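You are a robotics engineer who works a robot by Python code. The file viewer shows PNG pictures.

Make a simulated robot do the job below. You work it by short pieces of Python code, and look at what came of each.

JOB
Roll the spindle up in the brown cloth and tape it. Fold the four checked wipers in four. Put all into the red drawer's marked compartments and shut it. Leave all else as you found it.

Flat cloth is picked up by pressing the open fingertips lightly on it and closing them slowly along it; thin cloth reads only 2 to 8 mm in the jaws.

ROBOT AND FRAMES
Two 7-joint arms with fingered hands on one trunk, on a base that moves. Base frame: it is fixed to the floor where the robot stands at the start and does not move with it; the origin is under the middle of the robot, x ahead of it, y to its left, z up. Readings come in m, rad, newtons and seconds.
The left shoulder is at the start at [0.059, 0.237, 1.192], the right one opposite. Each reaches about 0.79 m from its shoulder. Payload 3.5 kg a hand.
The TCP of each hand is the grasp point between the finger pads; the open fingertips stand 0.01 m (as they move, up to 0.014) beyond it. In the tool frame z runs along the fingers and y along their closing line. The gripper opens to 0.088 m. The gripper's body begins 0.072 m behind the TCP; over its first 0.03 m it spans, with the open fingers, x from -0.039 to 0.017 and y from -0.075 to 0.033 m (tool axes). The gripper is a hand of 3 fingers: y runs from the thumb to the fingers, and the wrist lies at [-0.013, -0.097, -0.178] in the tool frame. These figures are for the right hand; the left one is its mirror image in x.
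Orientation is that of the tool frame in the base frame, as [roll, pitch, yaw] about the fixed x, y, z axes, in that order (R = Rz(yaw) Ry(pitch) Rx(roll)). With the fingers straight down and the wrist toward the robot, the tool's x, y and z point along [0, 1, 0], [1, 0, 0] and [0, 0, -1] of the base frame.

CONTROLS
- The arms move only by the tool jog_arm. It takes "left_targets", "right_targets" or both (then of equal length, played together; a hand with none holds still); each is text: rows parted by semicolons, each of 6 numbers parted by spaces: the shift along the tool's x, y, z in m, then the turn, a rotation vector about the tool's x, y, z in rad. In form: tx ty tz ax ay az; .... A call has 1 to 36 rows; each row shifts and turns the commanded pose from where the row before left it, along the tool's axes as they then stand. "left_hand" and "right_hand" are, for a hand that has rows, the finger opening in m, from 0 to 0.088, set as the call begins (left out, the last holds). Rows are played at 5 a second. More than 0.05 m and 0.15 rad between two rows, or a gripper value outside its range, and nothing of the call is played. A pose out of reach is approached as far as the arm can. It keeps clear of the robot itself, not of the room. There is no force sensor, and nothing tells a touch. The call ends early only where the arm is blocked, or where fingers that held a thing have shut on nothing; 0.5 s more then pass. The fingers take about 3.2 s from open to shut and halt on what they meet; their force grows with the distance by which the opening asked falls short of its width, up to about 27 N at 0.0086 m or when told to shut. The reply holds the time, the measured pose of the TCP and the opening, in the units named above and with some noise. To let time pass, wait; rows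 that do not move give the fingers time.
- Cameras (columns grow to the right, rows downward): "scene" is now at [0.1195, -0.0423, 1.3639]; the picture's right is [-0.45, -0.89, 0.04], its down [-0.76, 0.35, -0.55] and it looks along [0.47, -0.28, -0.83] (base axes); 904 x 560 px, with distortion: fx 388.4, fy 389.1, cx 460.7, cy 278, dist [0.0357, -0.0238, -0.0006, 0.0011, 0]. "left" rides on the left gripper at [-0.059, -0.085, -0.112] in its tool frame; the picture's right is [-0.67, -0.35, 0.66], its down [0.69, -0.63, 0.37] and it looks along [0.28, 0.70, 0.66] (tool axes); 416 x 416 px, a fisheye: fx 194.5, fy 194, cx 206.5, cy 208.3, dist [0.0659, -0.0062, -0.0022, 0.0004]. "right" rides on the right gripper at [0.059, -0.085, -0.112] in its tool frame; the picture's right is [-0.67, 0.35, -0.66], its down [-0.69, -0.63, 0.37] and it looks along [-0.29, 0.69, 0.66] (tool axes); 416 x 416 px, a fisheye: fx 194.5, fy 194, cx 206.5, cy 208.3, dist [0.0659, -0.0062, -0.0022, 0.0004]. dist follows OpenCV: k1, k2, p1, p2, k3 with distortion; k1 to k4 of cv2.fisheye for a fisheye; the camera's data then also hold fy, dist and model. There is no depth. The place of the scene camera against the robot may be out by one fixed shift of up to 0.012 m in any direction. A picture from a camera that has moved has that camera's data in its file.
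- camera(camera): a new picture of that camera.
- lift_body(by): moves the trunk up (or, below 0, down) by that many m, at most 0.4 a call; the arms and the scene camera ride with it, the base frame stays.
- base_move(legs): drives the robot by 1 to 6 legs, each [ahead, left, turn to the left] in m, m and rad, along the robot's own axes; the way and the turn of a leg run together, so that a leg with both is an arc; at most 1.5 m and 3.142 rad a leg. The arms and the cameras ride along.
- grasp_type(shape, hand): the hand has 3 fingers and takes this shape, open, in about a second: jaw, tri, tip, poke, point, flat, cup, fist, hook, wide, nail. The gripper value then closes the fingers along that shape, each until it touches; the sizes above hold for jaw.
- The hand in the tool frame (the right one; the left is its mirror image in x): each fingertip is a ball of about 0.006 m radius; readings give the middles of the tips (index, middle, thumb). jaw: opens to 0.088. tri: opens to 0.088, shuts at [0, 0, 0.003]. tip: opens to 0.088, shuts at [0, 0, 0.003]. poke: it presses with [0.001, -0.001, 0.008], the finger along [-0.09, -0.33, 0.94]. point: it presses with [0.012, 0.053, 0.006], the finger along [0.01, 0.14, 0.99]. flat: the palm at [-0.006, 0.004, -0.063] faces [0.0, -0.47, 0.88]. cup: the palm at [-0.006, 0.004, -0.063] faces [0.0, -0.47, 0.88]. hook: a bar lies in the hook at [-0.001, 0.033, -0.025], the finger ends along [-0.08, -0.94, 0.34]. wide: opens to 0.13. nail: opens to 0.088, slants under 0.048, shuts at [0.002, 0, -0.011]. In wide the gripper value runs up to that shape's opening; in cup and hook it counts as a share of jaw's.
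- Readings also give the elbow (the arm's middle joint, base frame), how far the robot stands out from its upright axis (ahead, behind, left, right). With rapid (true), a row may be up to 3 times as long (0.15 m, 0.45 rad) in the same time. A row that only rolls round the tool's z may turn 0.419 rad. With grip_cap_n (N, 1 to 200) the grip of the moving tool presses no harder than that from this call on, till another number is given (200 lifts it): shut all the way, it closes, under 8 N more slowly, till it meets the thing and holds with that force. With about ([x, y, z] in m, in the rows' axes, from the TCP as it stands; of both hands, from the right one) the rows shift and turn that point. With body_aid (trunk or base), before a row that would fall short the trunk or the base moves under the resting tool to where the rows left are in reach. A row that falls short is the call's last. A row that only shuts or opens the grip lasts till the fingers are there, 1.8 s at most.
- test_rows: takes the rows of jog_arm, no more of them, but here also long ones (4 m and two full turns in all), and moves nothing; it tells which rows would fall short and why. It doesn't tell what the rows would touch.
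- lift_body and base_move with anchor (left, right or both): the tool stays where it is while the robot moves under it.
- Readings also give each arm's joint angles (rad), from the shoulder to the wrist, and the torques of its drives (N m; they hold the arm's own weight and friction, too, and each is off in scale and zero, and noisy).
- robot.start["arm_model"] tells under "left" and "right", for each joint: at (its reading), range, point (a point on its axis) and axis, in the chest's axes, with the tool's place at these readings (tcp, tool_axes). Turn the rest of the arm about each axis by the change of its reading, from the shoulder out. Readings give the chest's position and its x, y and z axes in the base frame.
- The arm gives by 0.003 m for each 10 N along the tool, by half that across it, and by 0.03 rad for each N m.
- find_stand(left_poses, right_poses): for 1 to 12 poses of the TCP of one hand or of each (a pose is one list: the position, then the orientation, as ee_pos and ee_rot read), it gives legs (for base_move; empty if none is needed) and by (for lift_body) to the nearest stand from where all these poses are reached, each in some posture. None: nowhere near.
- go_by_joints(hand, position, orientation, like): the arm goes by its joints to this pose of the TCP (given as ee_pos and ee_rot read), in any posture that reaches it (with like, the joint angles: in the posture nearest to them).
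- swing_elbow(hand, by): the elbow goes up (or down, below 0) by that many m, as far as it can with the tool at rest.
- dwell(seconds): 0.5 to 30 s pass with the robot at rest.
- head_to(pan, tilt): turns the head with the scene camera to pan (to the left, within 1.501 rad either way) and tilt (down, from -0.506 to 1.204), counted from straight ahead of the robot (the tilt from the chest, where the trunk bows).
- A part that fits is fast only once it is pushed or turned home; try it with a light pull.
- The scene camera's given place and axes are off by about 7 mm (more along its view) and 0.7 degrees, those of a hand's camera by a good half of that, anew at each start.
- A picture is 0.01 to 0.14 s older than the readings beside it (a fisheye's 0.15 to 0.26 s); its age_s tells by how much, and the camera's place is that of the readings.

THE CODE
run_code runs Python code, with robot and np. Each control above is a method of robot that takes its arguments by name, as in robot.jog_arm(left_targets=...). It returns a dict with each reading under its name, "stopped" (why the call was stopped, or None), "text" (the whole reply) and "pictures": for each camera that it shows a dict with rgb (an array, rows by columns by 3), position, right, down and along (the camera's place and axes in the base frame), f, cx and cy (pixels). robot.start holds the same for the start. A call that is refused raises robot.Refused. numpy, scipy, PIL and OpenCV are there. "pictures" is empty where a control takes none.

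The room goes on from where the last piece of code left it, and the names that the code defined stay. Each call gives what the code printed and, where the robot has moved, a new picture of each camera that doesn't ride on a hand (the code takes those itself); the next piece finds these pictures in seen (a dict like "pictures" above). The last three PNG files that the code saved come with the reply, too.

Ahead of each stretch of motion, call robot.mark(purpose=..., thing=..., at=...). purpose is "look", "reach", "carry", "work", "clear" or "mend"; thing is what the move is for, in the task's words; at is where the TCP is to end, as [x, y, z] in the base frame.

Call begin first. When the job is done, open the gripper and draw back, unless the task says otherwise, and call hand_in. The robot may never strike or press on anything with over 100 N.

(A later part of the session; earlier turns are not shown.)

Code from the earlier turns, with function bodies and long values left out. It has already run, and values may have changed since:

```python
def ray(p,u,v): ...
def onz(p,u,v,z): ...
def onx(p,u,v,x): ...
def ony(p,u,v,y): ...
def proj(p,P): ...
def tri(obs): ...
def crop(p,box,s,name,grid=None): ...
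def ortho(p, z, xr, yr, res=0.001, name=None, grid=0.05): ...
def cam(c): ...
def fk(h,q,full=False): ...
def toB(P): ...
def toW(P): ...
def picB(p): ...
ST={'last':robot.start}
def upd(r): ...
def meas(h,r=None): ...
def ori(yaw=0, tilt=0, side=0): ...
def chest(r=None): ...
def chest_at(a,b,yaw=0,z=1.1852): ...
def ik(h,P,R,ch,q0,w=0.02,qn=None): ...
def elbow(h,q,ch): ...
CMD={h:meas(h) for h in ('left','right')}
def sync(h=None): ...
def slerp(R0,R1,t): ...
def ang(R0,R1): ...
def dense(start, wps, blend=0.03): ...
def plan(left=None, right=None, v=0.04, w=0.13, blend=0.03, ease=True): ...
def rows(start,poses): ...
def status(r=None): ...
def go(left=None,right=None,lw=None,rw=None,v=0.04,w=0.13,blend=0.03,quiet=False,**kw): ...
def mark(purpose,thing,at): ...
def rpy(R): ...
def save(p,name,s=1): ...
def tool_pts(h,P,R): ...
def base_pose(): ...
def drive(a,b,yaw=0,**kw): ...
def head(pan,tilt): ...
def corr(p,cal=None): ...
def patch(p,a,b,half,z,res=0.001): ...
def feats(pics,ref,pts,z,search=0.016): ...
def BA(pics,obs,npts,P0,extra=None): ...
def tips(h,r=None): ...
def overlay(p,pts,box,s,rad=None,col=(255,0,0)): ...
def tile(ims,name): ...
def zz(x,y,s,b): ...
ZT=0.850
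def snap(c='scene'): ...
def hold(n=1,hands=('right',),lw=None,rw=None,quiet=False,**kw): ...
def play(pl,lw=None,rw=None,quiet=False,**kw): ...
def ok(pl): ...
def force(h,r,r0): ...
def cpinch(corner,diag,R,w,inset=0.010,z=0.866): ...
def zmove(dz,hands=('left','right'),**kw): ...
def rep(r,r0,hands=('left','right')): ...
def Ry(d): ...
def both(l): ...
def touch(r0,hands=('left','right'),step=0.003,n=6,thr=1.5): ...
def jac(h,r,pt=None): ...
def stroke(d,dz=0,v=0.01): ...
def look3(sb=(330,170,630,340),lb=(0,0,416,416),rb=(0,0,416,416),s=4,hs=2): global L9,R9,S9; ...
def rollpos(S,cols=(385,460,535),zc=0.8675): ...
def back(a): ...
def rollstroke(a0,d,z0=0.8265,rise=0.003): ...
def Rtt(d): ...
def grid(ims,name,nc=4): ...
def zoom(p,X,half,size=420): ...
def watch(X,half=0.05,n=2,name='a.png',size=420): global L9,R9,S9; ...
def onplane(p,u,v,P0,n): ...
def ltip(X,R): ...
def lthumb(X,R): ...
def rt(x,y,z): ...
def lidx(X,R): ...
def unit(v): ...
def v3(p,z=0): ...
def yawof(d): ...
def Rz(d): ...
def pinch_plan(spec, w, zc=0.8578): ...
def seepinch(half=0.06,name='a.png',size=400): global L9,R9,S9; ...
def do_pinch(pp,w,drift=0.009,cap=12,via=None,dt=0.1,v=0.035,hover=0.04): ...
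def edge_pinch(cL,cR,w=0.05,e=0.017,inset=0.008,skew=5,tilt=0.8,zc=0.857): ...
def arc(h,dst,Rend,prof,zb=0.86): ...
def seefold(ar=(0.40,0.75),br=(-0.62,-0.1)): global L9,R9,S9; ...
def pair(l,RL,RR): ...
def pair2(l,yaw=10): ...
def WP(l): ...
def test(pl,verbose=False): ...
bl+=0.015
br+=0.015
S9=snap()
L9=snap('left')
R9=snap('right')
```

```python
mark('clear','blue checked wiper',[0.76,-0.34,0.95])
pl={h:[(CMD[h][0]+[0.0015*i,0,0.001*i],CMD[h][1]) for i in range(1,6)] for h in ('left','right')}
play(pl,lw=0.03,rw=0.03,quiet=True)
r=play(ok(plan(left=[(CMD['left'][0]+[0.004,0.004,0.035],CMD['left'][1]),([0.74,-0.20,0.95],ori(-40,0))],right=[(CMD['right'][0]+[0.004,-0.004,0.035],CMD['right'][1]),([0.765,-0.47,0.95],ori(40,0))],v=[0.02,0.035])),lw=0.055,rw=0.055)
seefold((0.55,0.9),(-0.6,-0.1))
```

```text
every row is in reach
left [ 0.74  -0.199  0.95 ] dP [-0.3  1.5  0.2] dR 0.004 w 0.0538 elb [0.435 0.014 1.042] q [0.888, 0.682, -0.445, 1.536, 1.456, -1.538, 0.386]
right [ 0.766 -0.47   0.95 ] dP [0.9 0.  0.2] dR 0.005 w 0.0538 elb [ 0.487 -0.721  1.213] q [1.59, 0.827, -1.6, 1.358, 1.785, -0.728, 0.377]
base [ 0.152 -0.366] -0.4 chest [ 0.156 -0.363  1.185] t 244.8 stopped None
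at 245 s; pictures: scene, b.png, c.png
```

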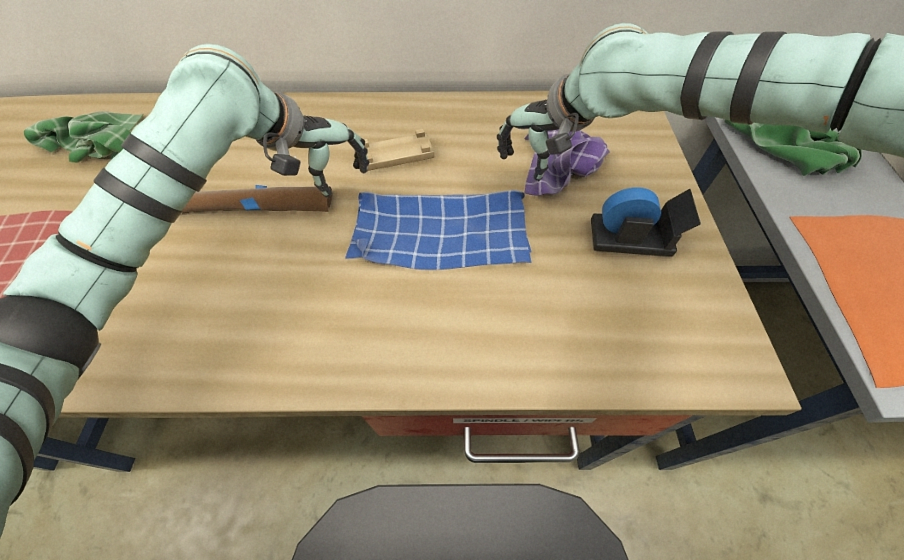

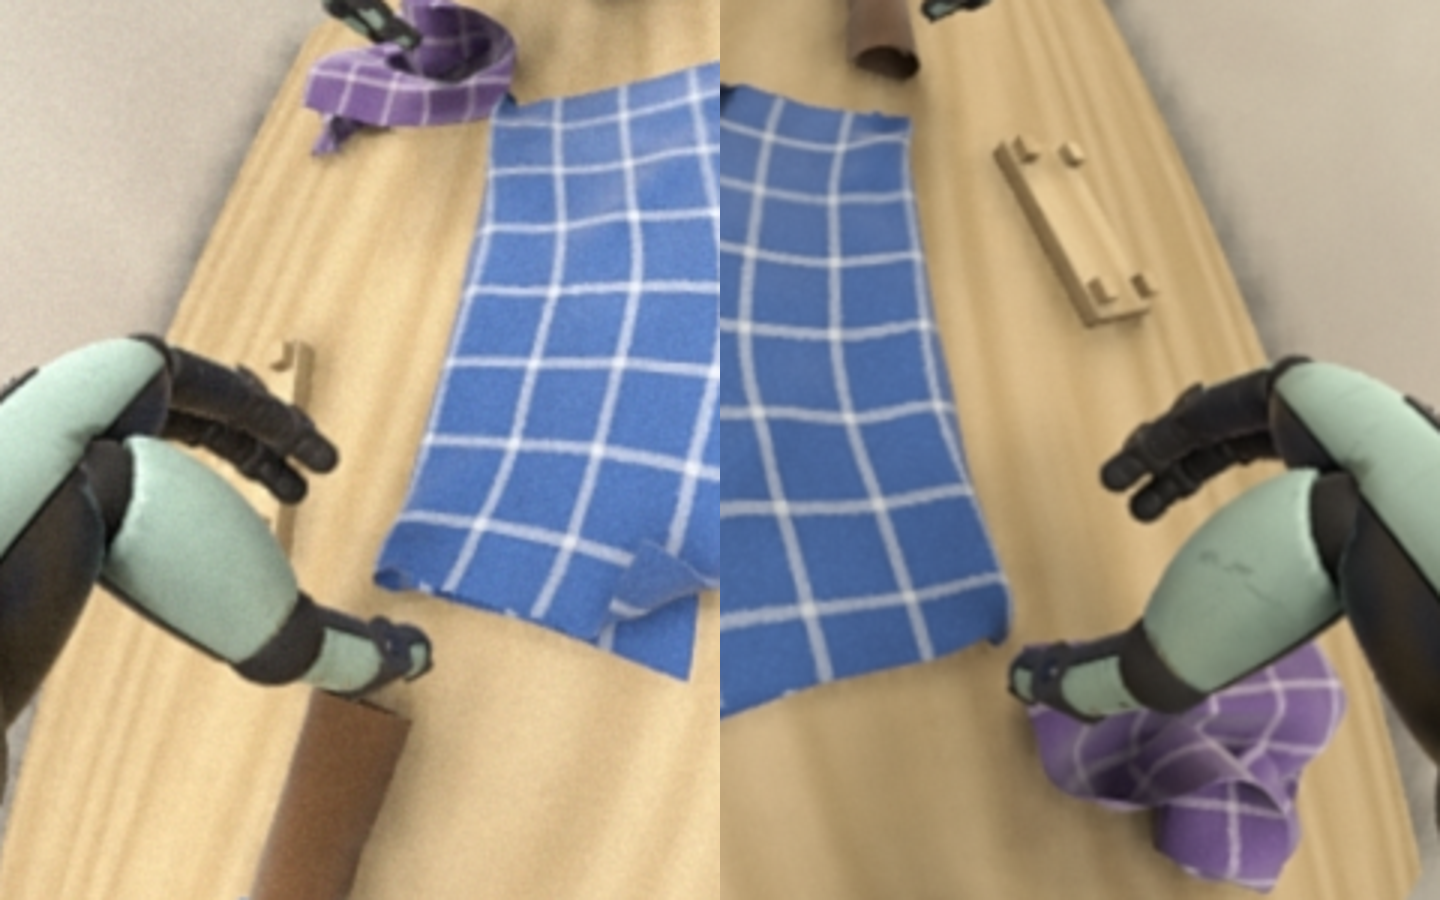

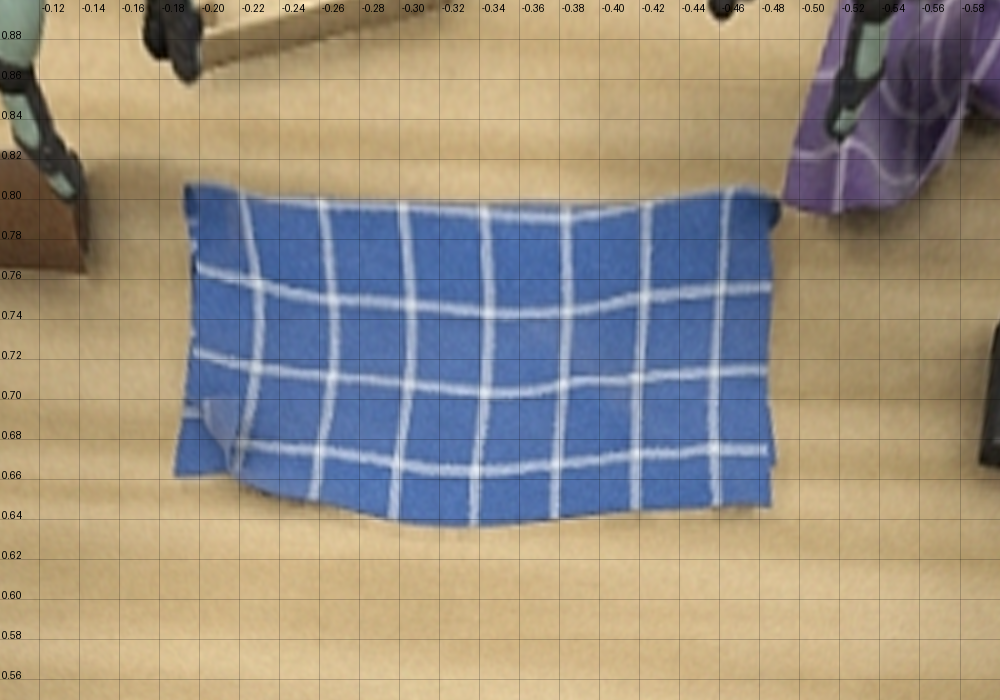

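```python
for yl,al in [(-90,0.772),(-82,0.772),(-75,0.772),(-82,0.765)]:
    pp=pinch_plan({'left':((al,-0.343),yl,1.2),'right':((0.685,-0.339),86,1.2)},0.055,0.859)
    wp={h:[(P+[0,0,0.05],R),(P,R)] for h,(P,R,_,_) in pp.items()}
    print(yl,al); test(plan(**wp))
print(robot.start['arm_model']['left'])
print(ST['last']['trunk travel left (down, up)'],ST['last']['stands out'])
```

```text
-90 0.772
left hand would fall short: row 8, 9 (row 8: the arm is stretched; short by 0.01 m and 0.017 rad; the last pose is in reach with the trunk moved by -0.1 m; with body_aid the robot looks for a place from which the rows are in reach)
-82 0.772
every row is in reach
-75 0.772
every row is in reach
-82 0.765
every row is in reach
{'at': [1.16815, 0.24522, -1.58546, 2.16334, 2.54678, 2.53544, -2.10836], 'range': [[-1.15192, 2.96706], [-0.40143, 2.56563], [-2.56563, 2.56563], [0.03491, 2.51327], [-2.86234, 2.86234], [-2.86234, 2.86234], [-3.00197, 3.00197]], 'point': [[0.0382, 0.175, 0.0008], [0.0565, 0.2388, 0.0123], [0.1396, 0.2444, -0.0228], [0.3317, 0.23, -0.113], [0.3017, 0.1403, -0.1288], [0.1929, -0.0208, -0.1327], [0.2303, -0.0208, -0.1731]], 'axis': [[0.0003, -0.9558, -0.294], [0.3905, -0.2705, 0.88], [-0.9192, -0.0626, 0.3887], [-0.3897, 0.2846, -0.8759], [0.5597, 0.8285, 0.0202], [0.2046, 0.4443, 0.8722], [-0.6801, -0.0003, 0.7331]], 'slides': [False, False, False, False, False, False, False], 'tcp': [0.3074, -0.0334, -0.2997], 'tool_axes': [[-0.0012, 1.0, -0.0007], [0.9948, 0.0013, 0.1019], [0.1019, -0.0006, -0.9948]]}
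[-0.261, 0.194] [0.67, 0.26, 0.46, 0.43]
at 245 s; pictures: scene
```

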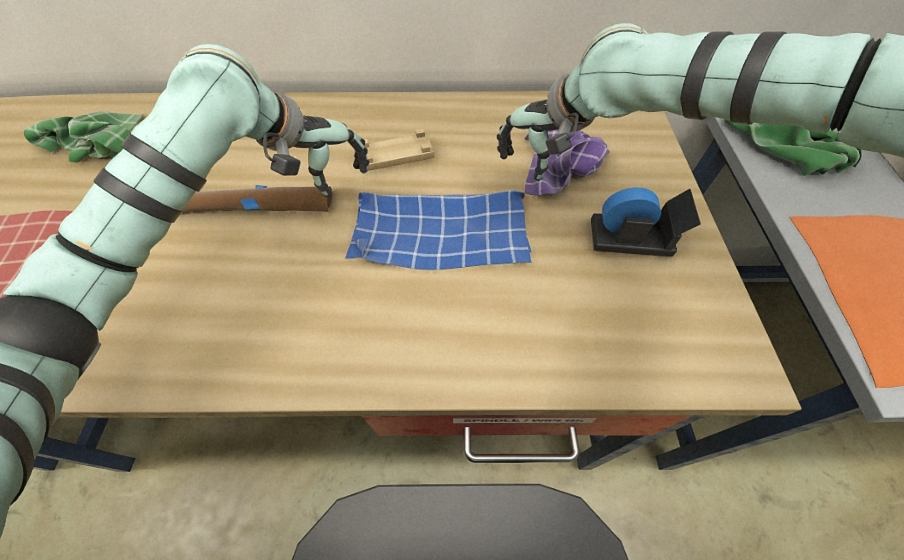

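```python
pp=pinch_plan({'left':((0.768,-0.343),-83,1.2),'right':((0.680,-0.339),87,1.2)},0.05,0.859)
mark('reach','blue checked wiper',[0.724,-0.341,0.859])
r=do_pinch(pp,0.05,drift=0.0,via={'left':[([0.77,-0.275,0.935],ori(-62,1))],'right':[([0.685,-0.41,0.935],ori(66,1))]},hover=0.04)
seepinch()
```

```text
every row is in reach
left cmd 0.8590 meas 0.8607 F [0.1 0.7 5. ] dt [-1.74 -1.26 -1.01 -1.41 -0.37 -0.24 -0.01] [0.004 0.003 0.002]
right cmd 0.8590 meas 0.8615 F [ 0.3 -0.3  6.4] dt [-2.63 -1.54 -2.21 -0.68 -0.32 -0.51 -0.02] [0.003 0.004 0.001]
left [ 0.767 -0.344  0.862] dP [-1.2 -0.5  2.5] dR 0.005 w 0.0 elb [ 0.492 -0.155  1.078] q [1.229, 0.182, -0.456, 0.515, 1.691, -1.445, -0.801]
right [ 0.68  -0.338  0.863] dP [-0.3  0.8  3.5] dR 0.005 w 0.0 elb [ 0.496 -0.647  1.111] q [1.333, 0.478, -1.346, 1.152, 2.122, -0.937, -0.588]
base [ 0.152 -0.366] -0.4 chest [ 0.154 -0.364  1.185] t 253.7 stopped None
left cmd 0.8590 meas 0.8615 F [-1.2 -0.1  6.5] dt [-2.82 -0.33 -1.24 -1.61 -0.73 -0.28 -0.16] [0.003 0.003 0.003]
right cmd 0.8590 meas 0.8625 F [1.3 1.7 7.4] dt [-4.2  -0.45 -3.02 -0.83 -0.5  -0.93 -0.03] [0.003 0.004 0.003]
left [[-0.0049, 0.0002, 0.0033], [0.0075, 0.0, 0.0027], [-0.001, -0.0119, 0.0031]]
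right [[0.0015, 0.0015, 0.0029], [-0.0098, 0.0011, 0.0044], [-0.0013, -0.013, 0.0028]]
at 254 s; pictures: scene, a.png
```

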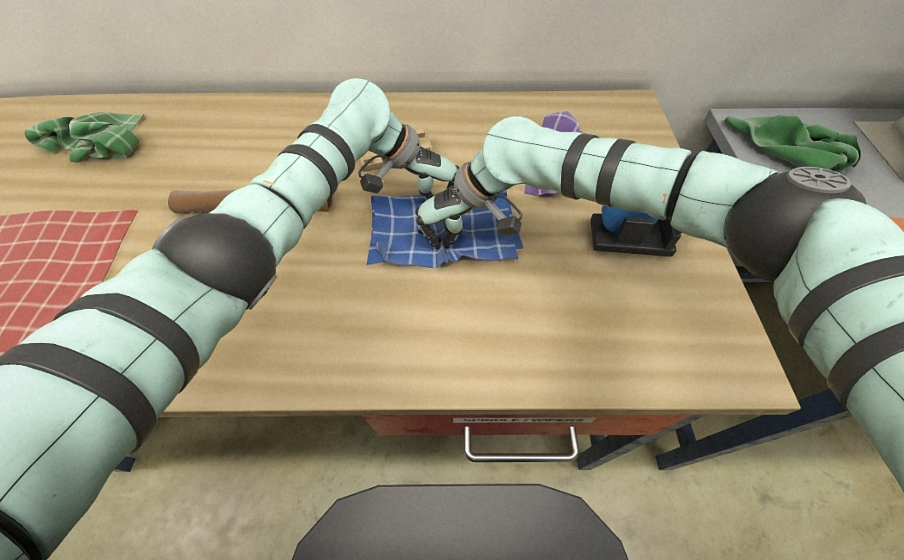

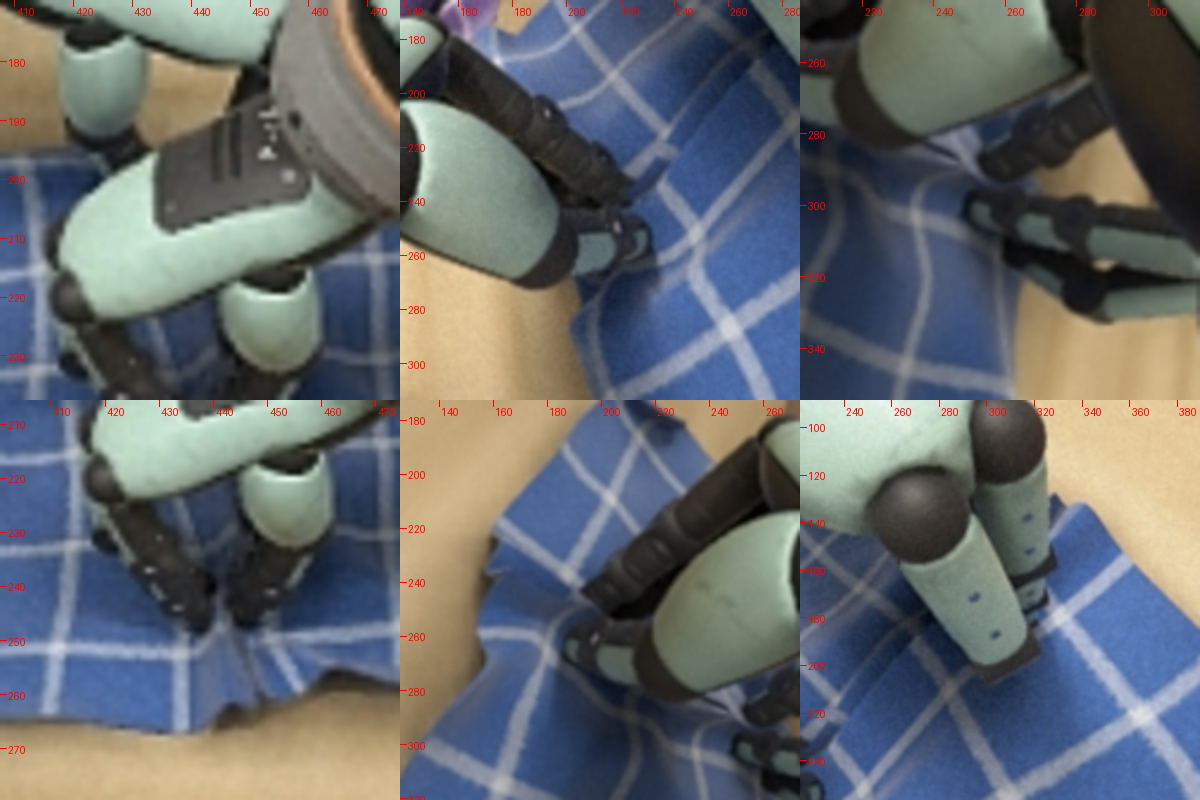

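```python
mark('work','blue checked wiper',[0.72,-0.341,1.015])
PL,RL=CMD['left']; PR,RR=CMD['right']
r=play(ok(plan(left=[(PL+[0.001,0,0.03],RL),(PL+[-0.004,0,0.158],ori(-87,0))],right=[(PR+[-0.001,0,0.03],RR),(PR+[-0.008,0,0.158],ori(89,0))],v=[0.015,0.03])))
for h in ('left','right'): print(r[h+'_fingertips'])
S9=snap();L9=snap('left');R9=snap('right')
tile([overlay(L9,[],(60,40,416,396),2.2),overlay(R9,[],(0,40,356,396),2.2)],'b.png')
crop(S9,(340,120,560,290),5,'a.png',10)
```

```text
every row is in reach
left [ 0.763 -0.343  1.017] dP [-1.4  0.3 -0.2] dR 0.009 w 0.0 elb [ 0.51  -0.132  1.131] q [1.374, 0.305, -0.438, 0.799, 1.883, -1.836, -0.375]
right [ 0.672 -0.339  1.018] dP [ 0.2 -0.2  0.5] dR 0.008 w 0.0 elb [ 0.505 -0.665  1.212] q [1.62, 0.635, -1.337, 1.342, 2.316, -1.143, -0.353]
base [ 0.152 -0.366] -0.4 chest [ 0.156 -0.364  1.185] t 255.7 stopped None
[[-0.0049, 0.0002, 0.0033], [0.0099, -0.0001, 0.0032], [-0.0009, -0.0106, 0.0025]]
[[0.0015, 0.0015, 0.0029], [-0.0098, 0.0011, 0.0044], [-0.0025, -0.0118, 0.0032]]
at 257 s; pictures: scene, b.png, a.png
```

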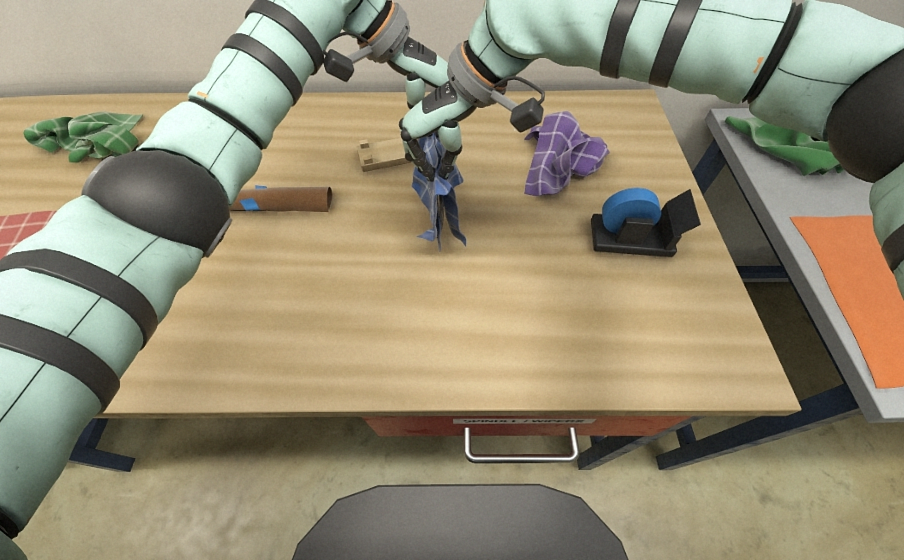

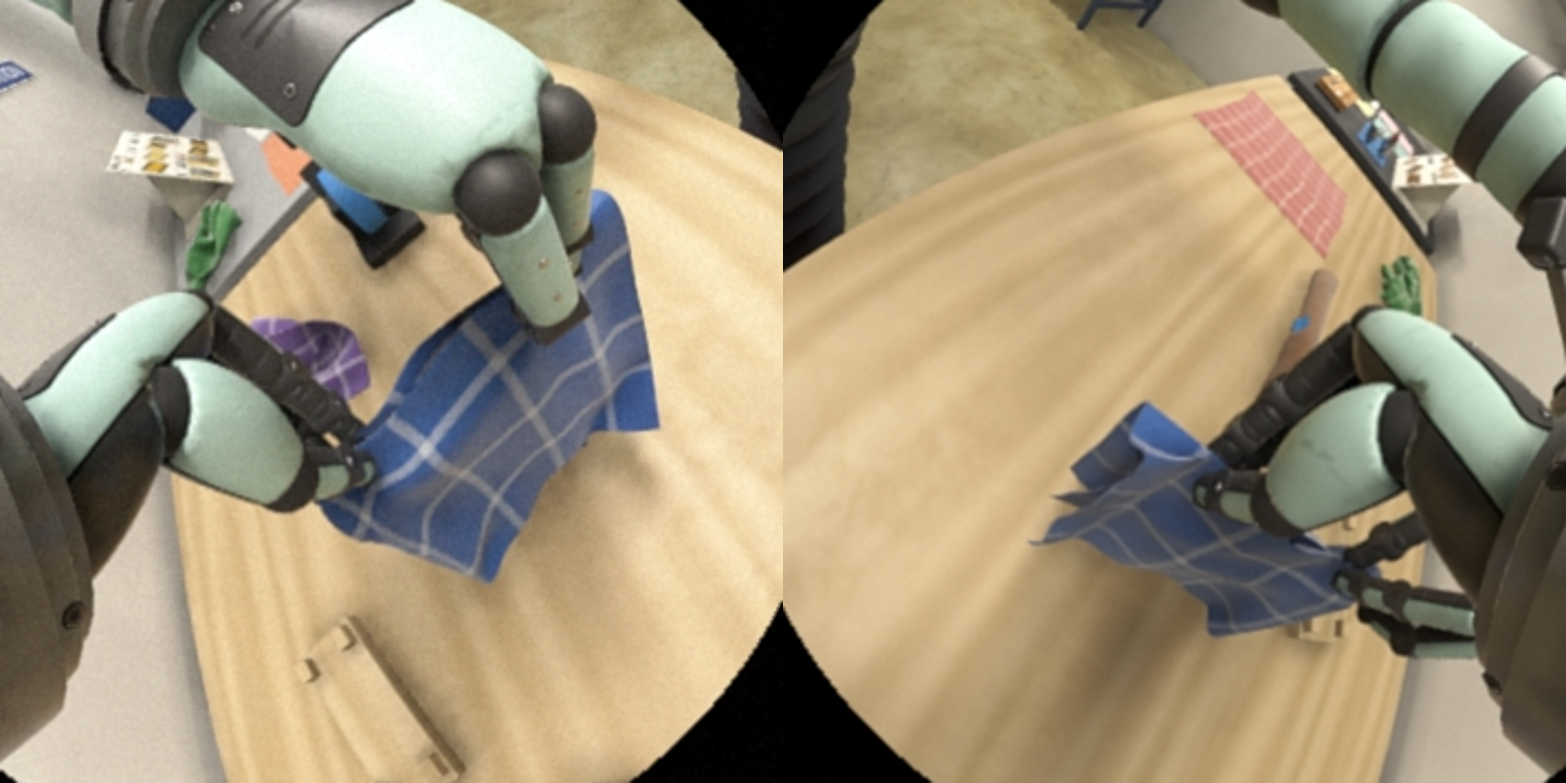

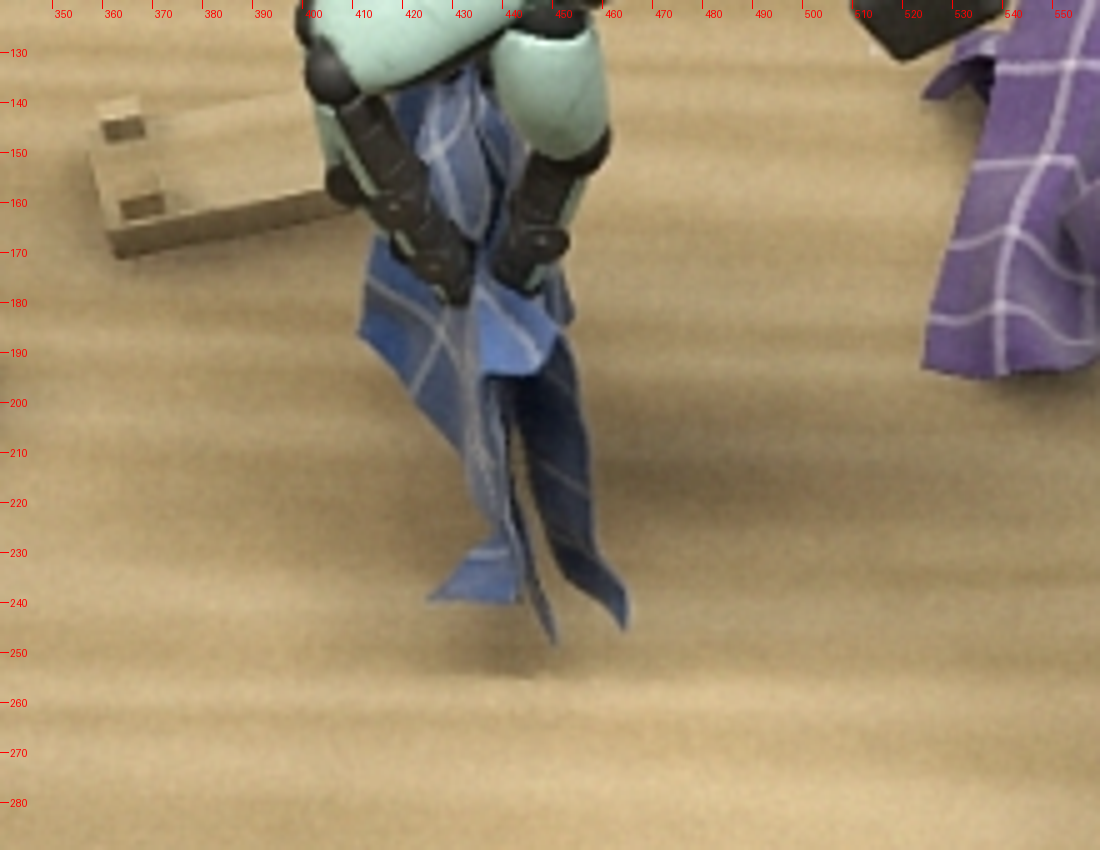

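```python
print(tri([(S9,465,245.5),(R9,112.7,286.8)]))
print(tri([(S9,450.7,248.5),(R9,122.3,265.5)]))
print(tri([(S9,425,239.5),(L9,60+659/2.2,40+429/2.2)]))
print('far bottom left half',tri([(S9,411.5,186),(L9,60+492/2.2,40+581/2.2)]))
def WP2(l,sep=0.092,far='left'):
    # l: (a_centre,b,z,lean) ; lean>0: fingertips point toward +b
    wp=dict(left=[],right=[]); s=1 if far=='left' else -1
    for a,b,z,t in l:
        wp['left'].append(([a+s*sep/2,b-0.002,z],ori(-87,-t))); wp['right'].append(([a-s*sep/2,b+0.002,z],ori(89,t)))
    return wp
path=[(0.55,-0.26,1.02,0),(0.535,-0.275,0.998,2),(0.535,-0.335,0.98,6),(0.535,-0.395,0.955,10),(0.535,-0.45,0.92,14),(0.535,-0.49,0.887,17),(0.535,-0.51,0.869,18)]
pl=plan(**WP2(path),v=[0.04,0.025,0.025,0.025,0.025,0.022,0.02],blend=0.02); test(pl);print(len(pl['left']))
```

```text
(array([ 0.657, -0.38 ,  0.887]), [0.0004, 0.0004])
(array([ 0.649, -0.356,  0.894]), [0.0036, 0.0036])
(array([ 0.661, -0.312,  0.895]), [0.0087, 0.0087])
far bottom left half (array([ 0.777, -0.292,  0.896]), [0.0018, 0.0018])
every row is in reach
19
at 258 s; pictures: scene
```

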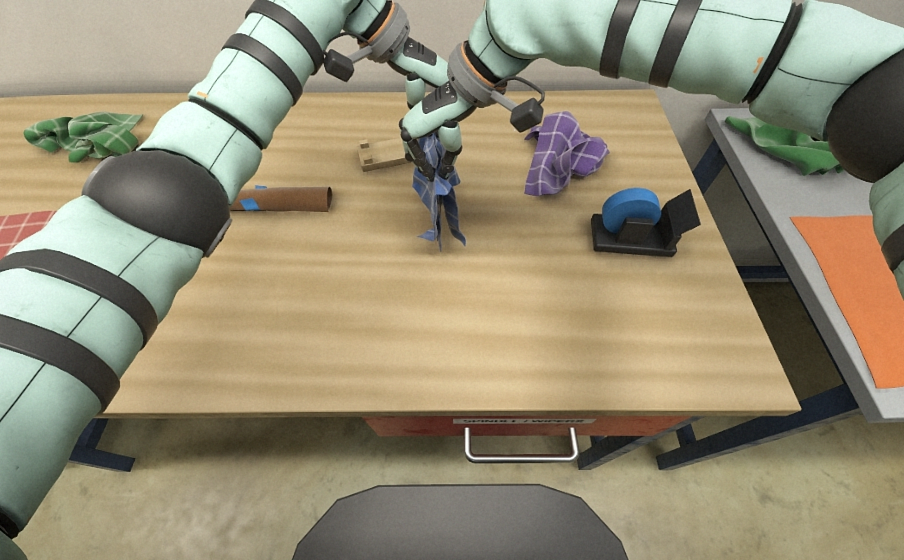

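```python
path=[(0.56,-0.225,1.012,8),(0.535,-0.23,0.979,14),(0.535,-0.315,0.970,16),(0.535,-0.39,0.951,17)]
mark('work','blue checked wiper',[0.535,-0.39,0.951])
play(ok(plan(**WP2(path),v=[0.04,0.025,0.025,0.025],blend=0.02)))
S9=snap();L9=snap('left');R9=snap('right')
tile([overlay(L9,[],(60,40,416,396),2.2),overlay(R9,[],(0,40,356,396),2.2)],'b.png')
crop(S9,(360,220,580,390),5,'a.png',10)
```

```text
every row is in reach
left [ 0.58  -0.392  0.951] dP [-0.7 -0.1  0.1] dR 0.007 w 0.0 elb [ 0.485 -0.098  1.061] q [1.145, 0.374, -0.822, 1.667, 1.812, -1.955, 0.417]
right [ 0.489 -0.389  0.95 ] dP [ 0.4 -1.  -0.7] dR 0.005 w 0.0 elb [ 0.445 -0.79   1.212] q [1.504, 1.08, -1.681, 2.229, 1.682, -0.272, -0.216]
base [ 0.152 -0.366] -0.4 chest [ 0.155 -0.364  1.184] t 262.2 stopped None
at 262 s; pictures: scene, b.png, a.png
```

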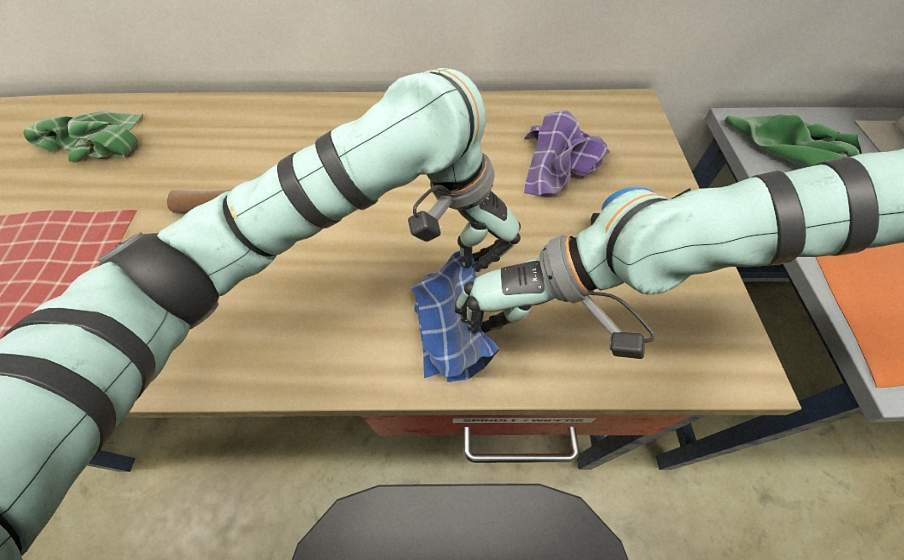

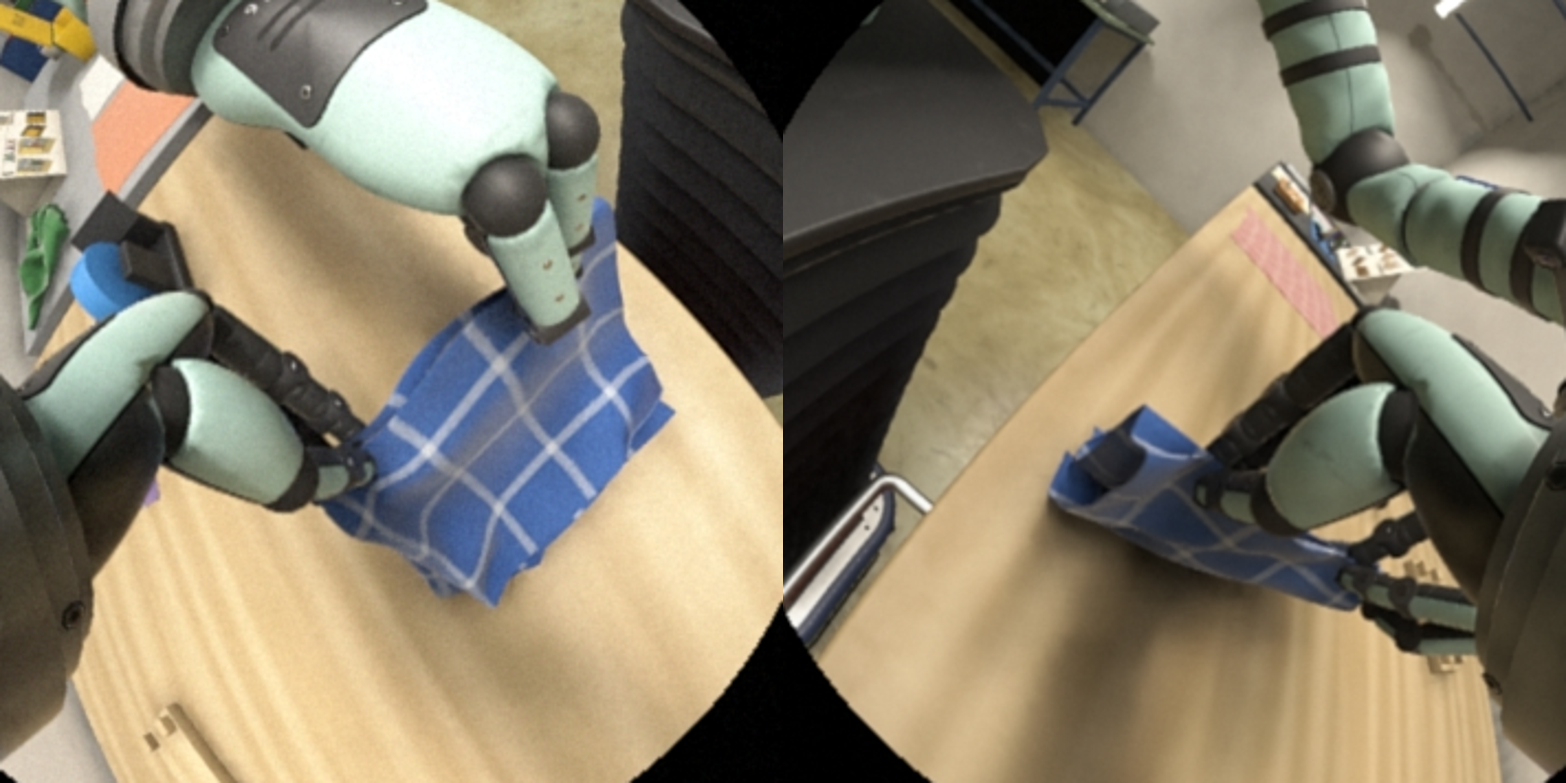

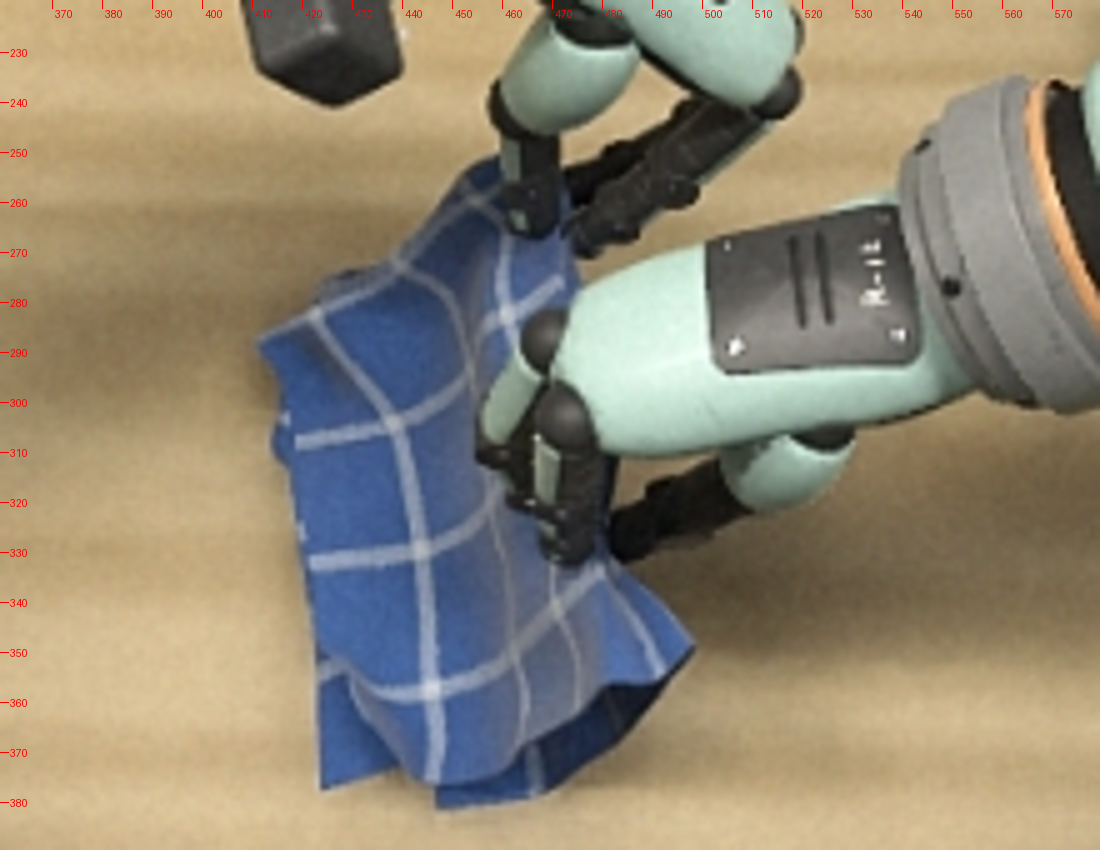

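```python
path=[(0.537,-0.45,0.92,18),(0.538,-0.49,0.89,19),(0.538,-0.515,0.871,20)]
mark('work','blue checked wiper',[0.538,-0.515,0.871])
play(ok(plan(**WP2(path),v=0.022,blend=0.02)))
S9=snap();L9=snap('left');R9=snap('right')
tile([overlay(L9,[],(60,40,416,396),2.2),overlay(R9,[],(0,40,356,396),2.2)],'b.png')
ortho(S9,ZT+0.006,(0.42,0.68),(-0.62,-0.3),0.0004,'c.png',0.02);
```

```text
every row is in reach
left [ 0.583 -0.518  0.871] dP [-0.7 -0.9 -0.4] dR 0.003 w 0.0 elb [ 0.466 -0.227  1.06 ] q [1.239, -0.042, -0.96, 1.079, 1.515, -1.67, 0.182]
right [ 0.492 -0.514  0.87 ] dP [ 0.3 -0.9 -0.6] dR 0.007 w 0.0 elb [ 0.338 -0.868  1.129] q [0.82, 1.3, -1.236, 2.058, 2.417, -0.604, -1.222]
base [ 0.152 -0.366] -0.4 chest [ 0.154 -0.366  1.185] t 264.4 stopped None
at 264 s; pictures: scene, b.png, c.png
```

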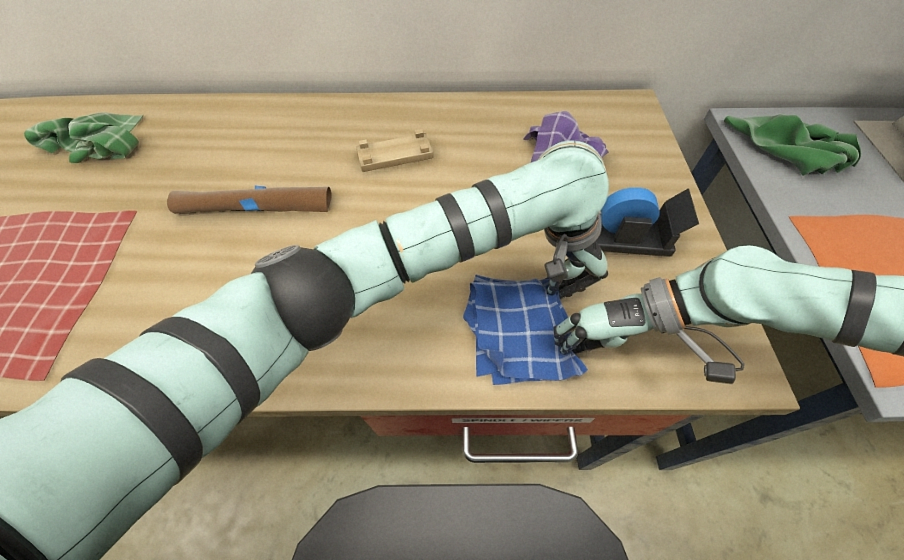

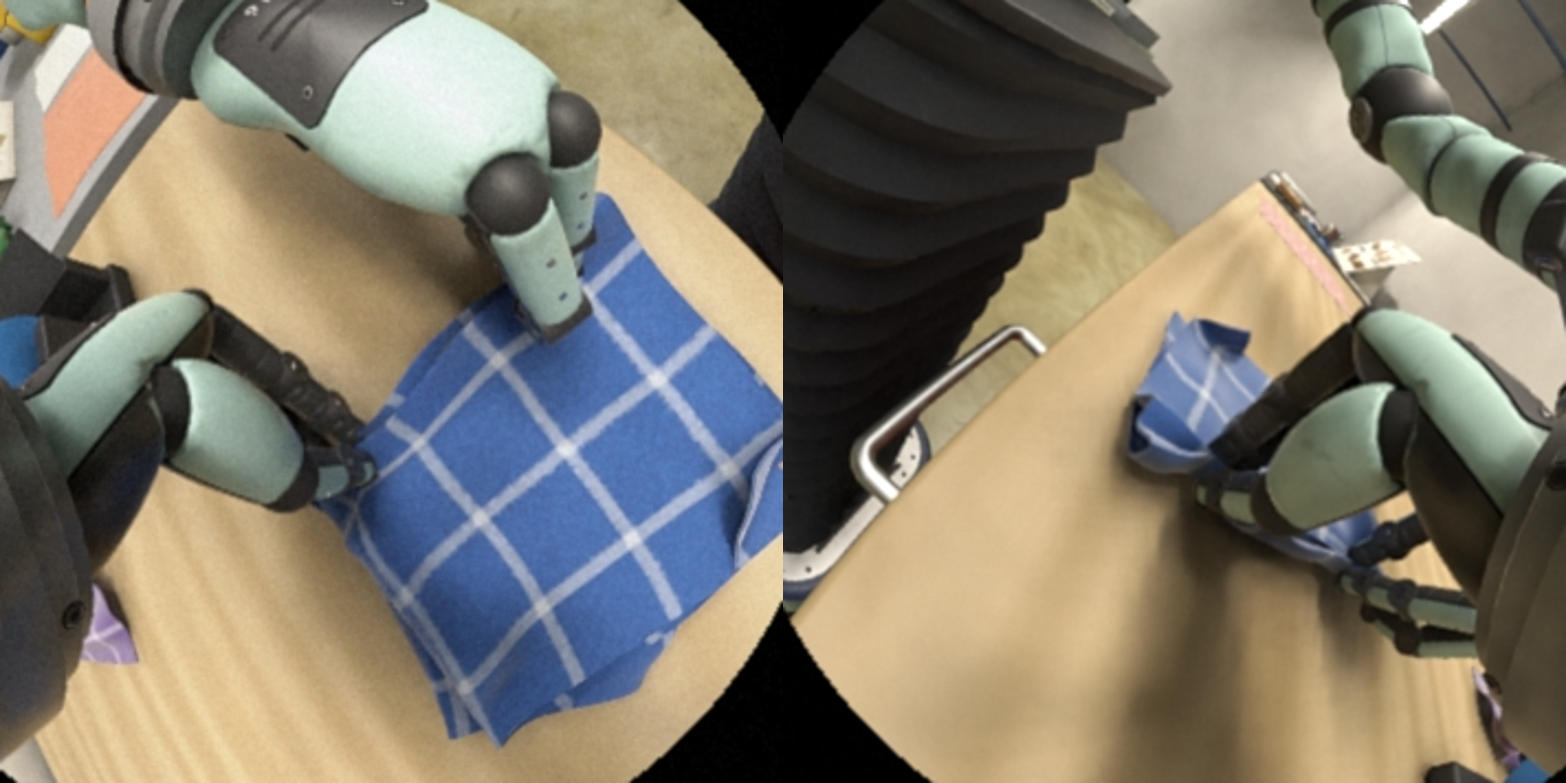

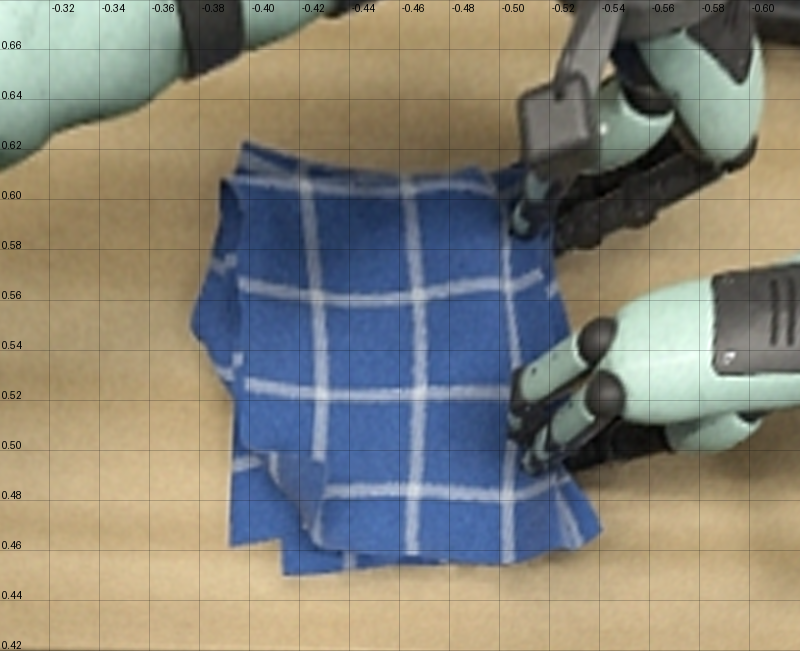

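```python
mark('clear','blue checked wiper',[0.53,-0.5,0.94])
pl={h:[(CMD[h][0]+[0,-0.001*i,0.0012*i],CMD[h][1]) for i in range(1,6)] for h in ('left','right')}
play(pl,lw=0.03,rw=0.03,quiet=True)
r=play(ok(plan(left=[(CMD['left'][0]+[0,-0.006,0.04],CMD['left'][1]),([0.62,-0.27,0.99],ori(-55,8))],right=[(CMD['right'][0]+[0,-0.006,0.04],CMD['right'][1]),([0.515,-0.52,0.935],ori(100,12))],v=[0.02,0.045])))
S9=snap();L9=snap('left');R9=snap('right')
tile([overlay(L9,[],(60,40,416,396),2.2),overlay(R9,[],(0,40,356,396),2.2)],'b.png')
ortho(S9,ZT+0.006,(0.42,0.68),(-0.62,-0.3),0.0004,'c.png',0.02);
```

```text
every row is in reach
left [ 0.619 -0.268  0.99 ] dP [-1.2  1.8  0.2] dR 0.002 w 0.0302 elb [0.408 0.069 1.068] q [0.848, 0.909, -0.613, 2.065, 1.529, -1.333, 0.518]
right [ 0.515 -0.52   0.935] dP [ 0.1  0.1 -0.3] dR 0.002 w 0.0314 elb [ 0.37  -0.856  1.177] q [1.119, 1.323, -1.278, 2.039, 2.48, -0.918, -0.991]
base [ 0.152 -0.366] -0.4 chest [ 0.155 -0.364  1.185] t 269.0 stopped None
at 269 s; pictures: scene, b.png, c.png
```

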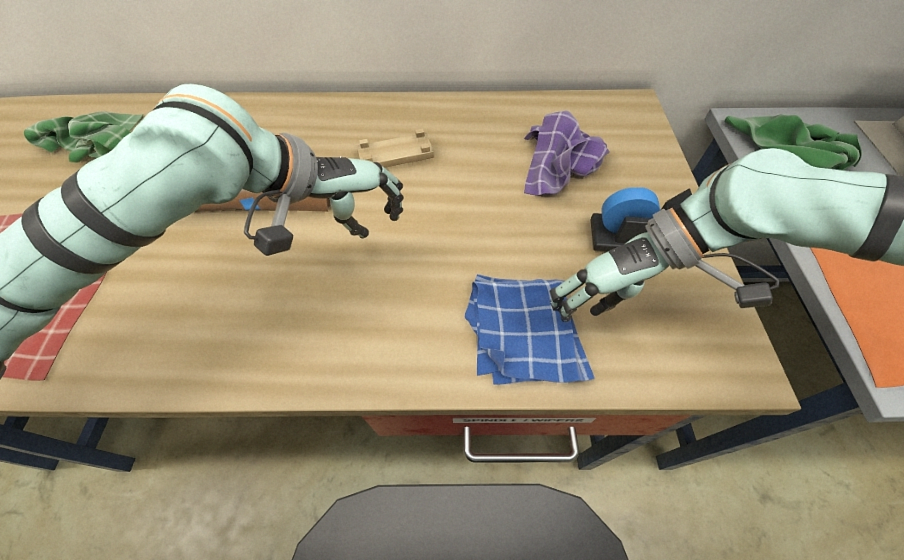

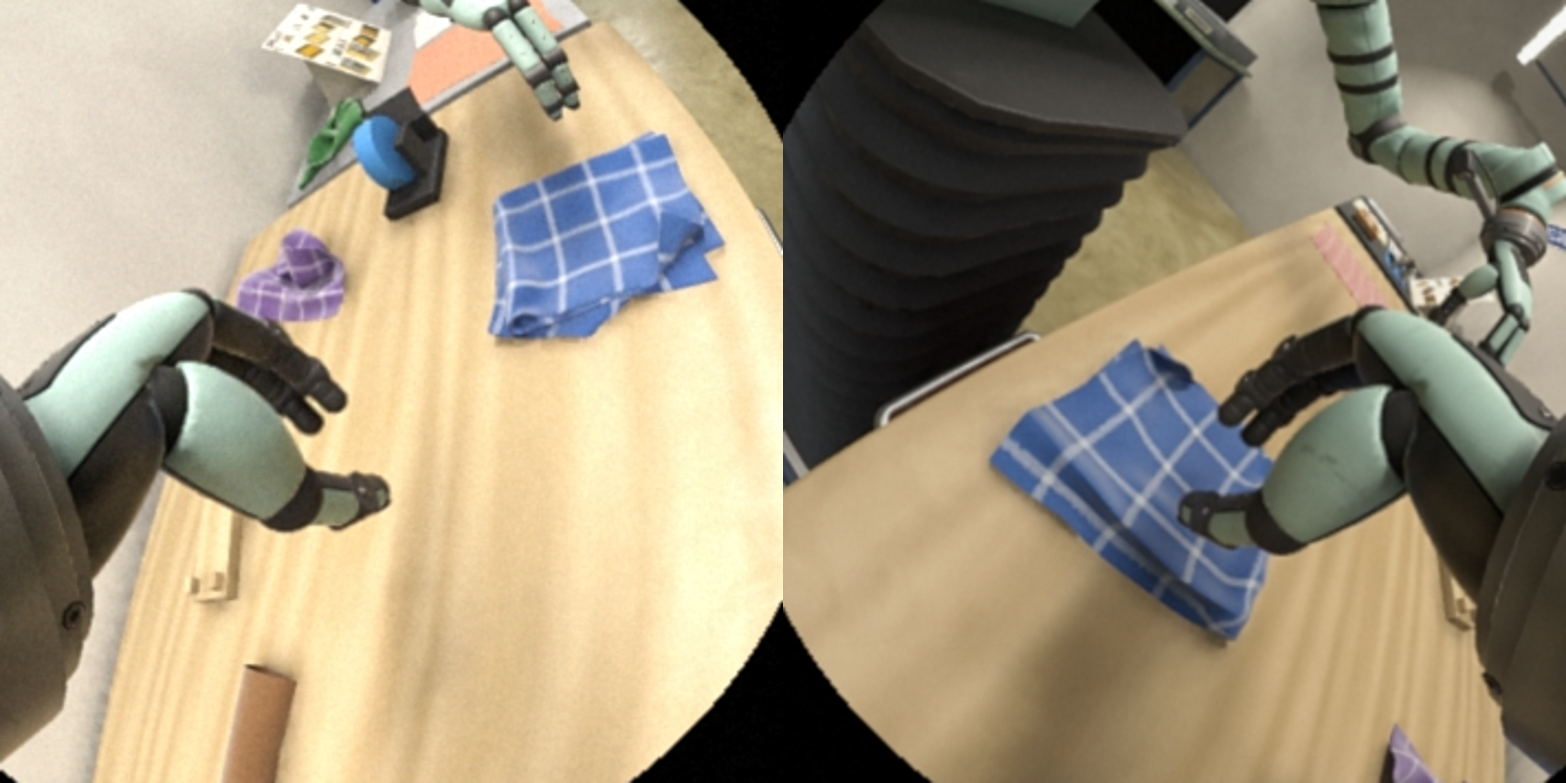

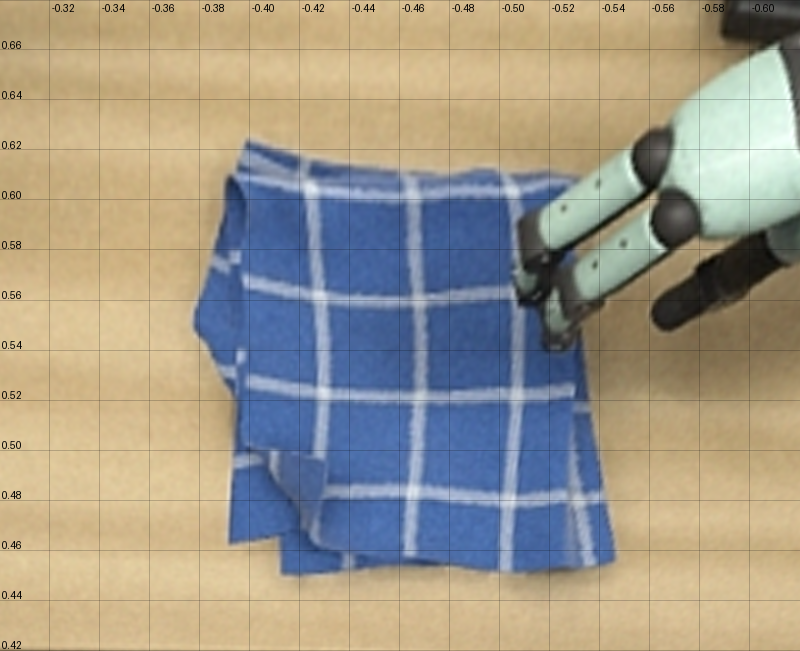

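```python
X=np.array([0.485,-0.42,0.865])
tile([zoom(S9,X,0.05,560),zoom(L9,X,0.05,560),zoom(R9,X,0.05,560)],'a.png')
```

```text
at 269 s; pictures: a.png
```

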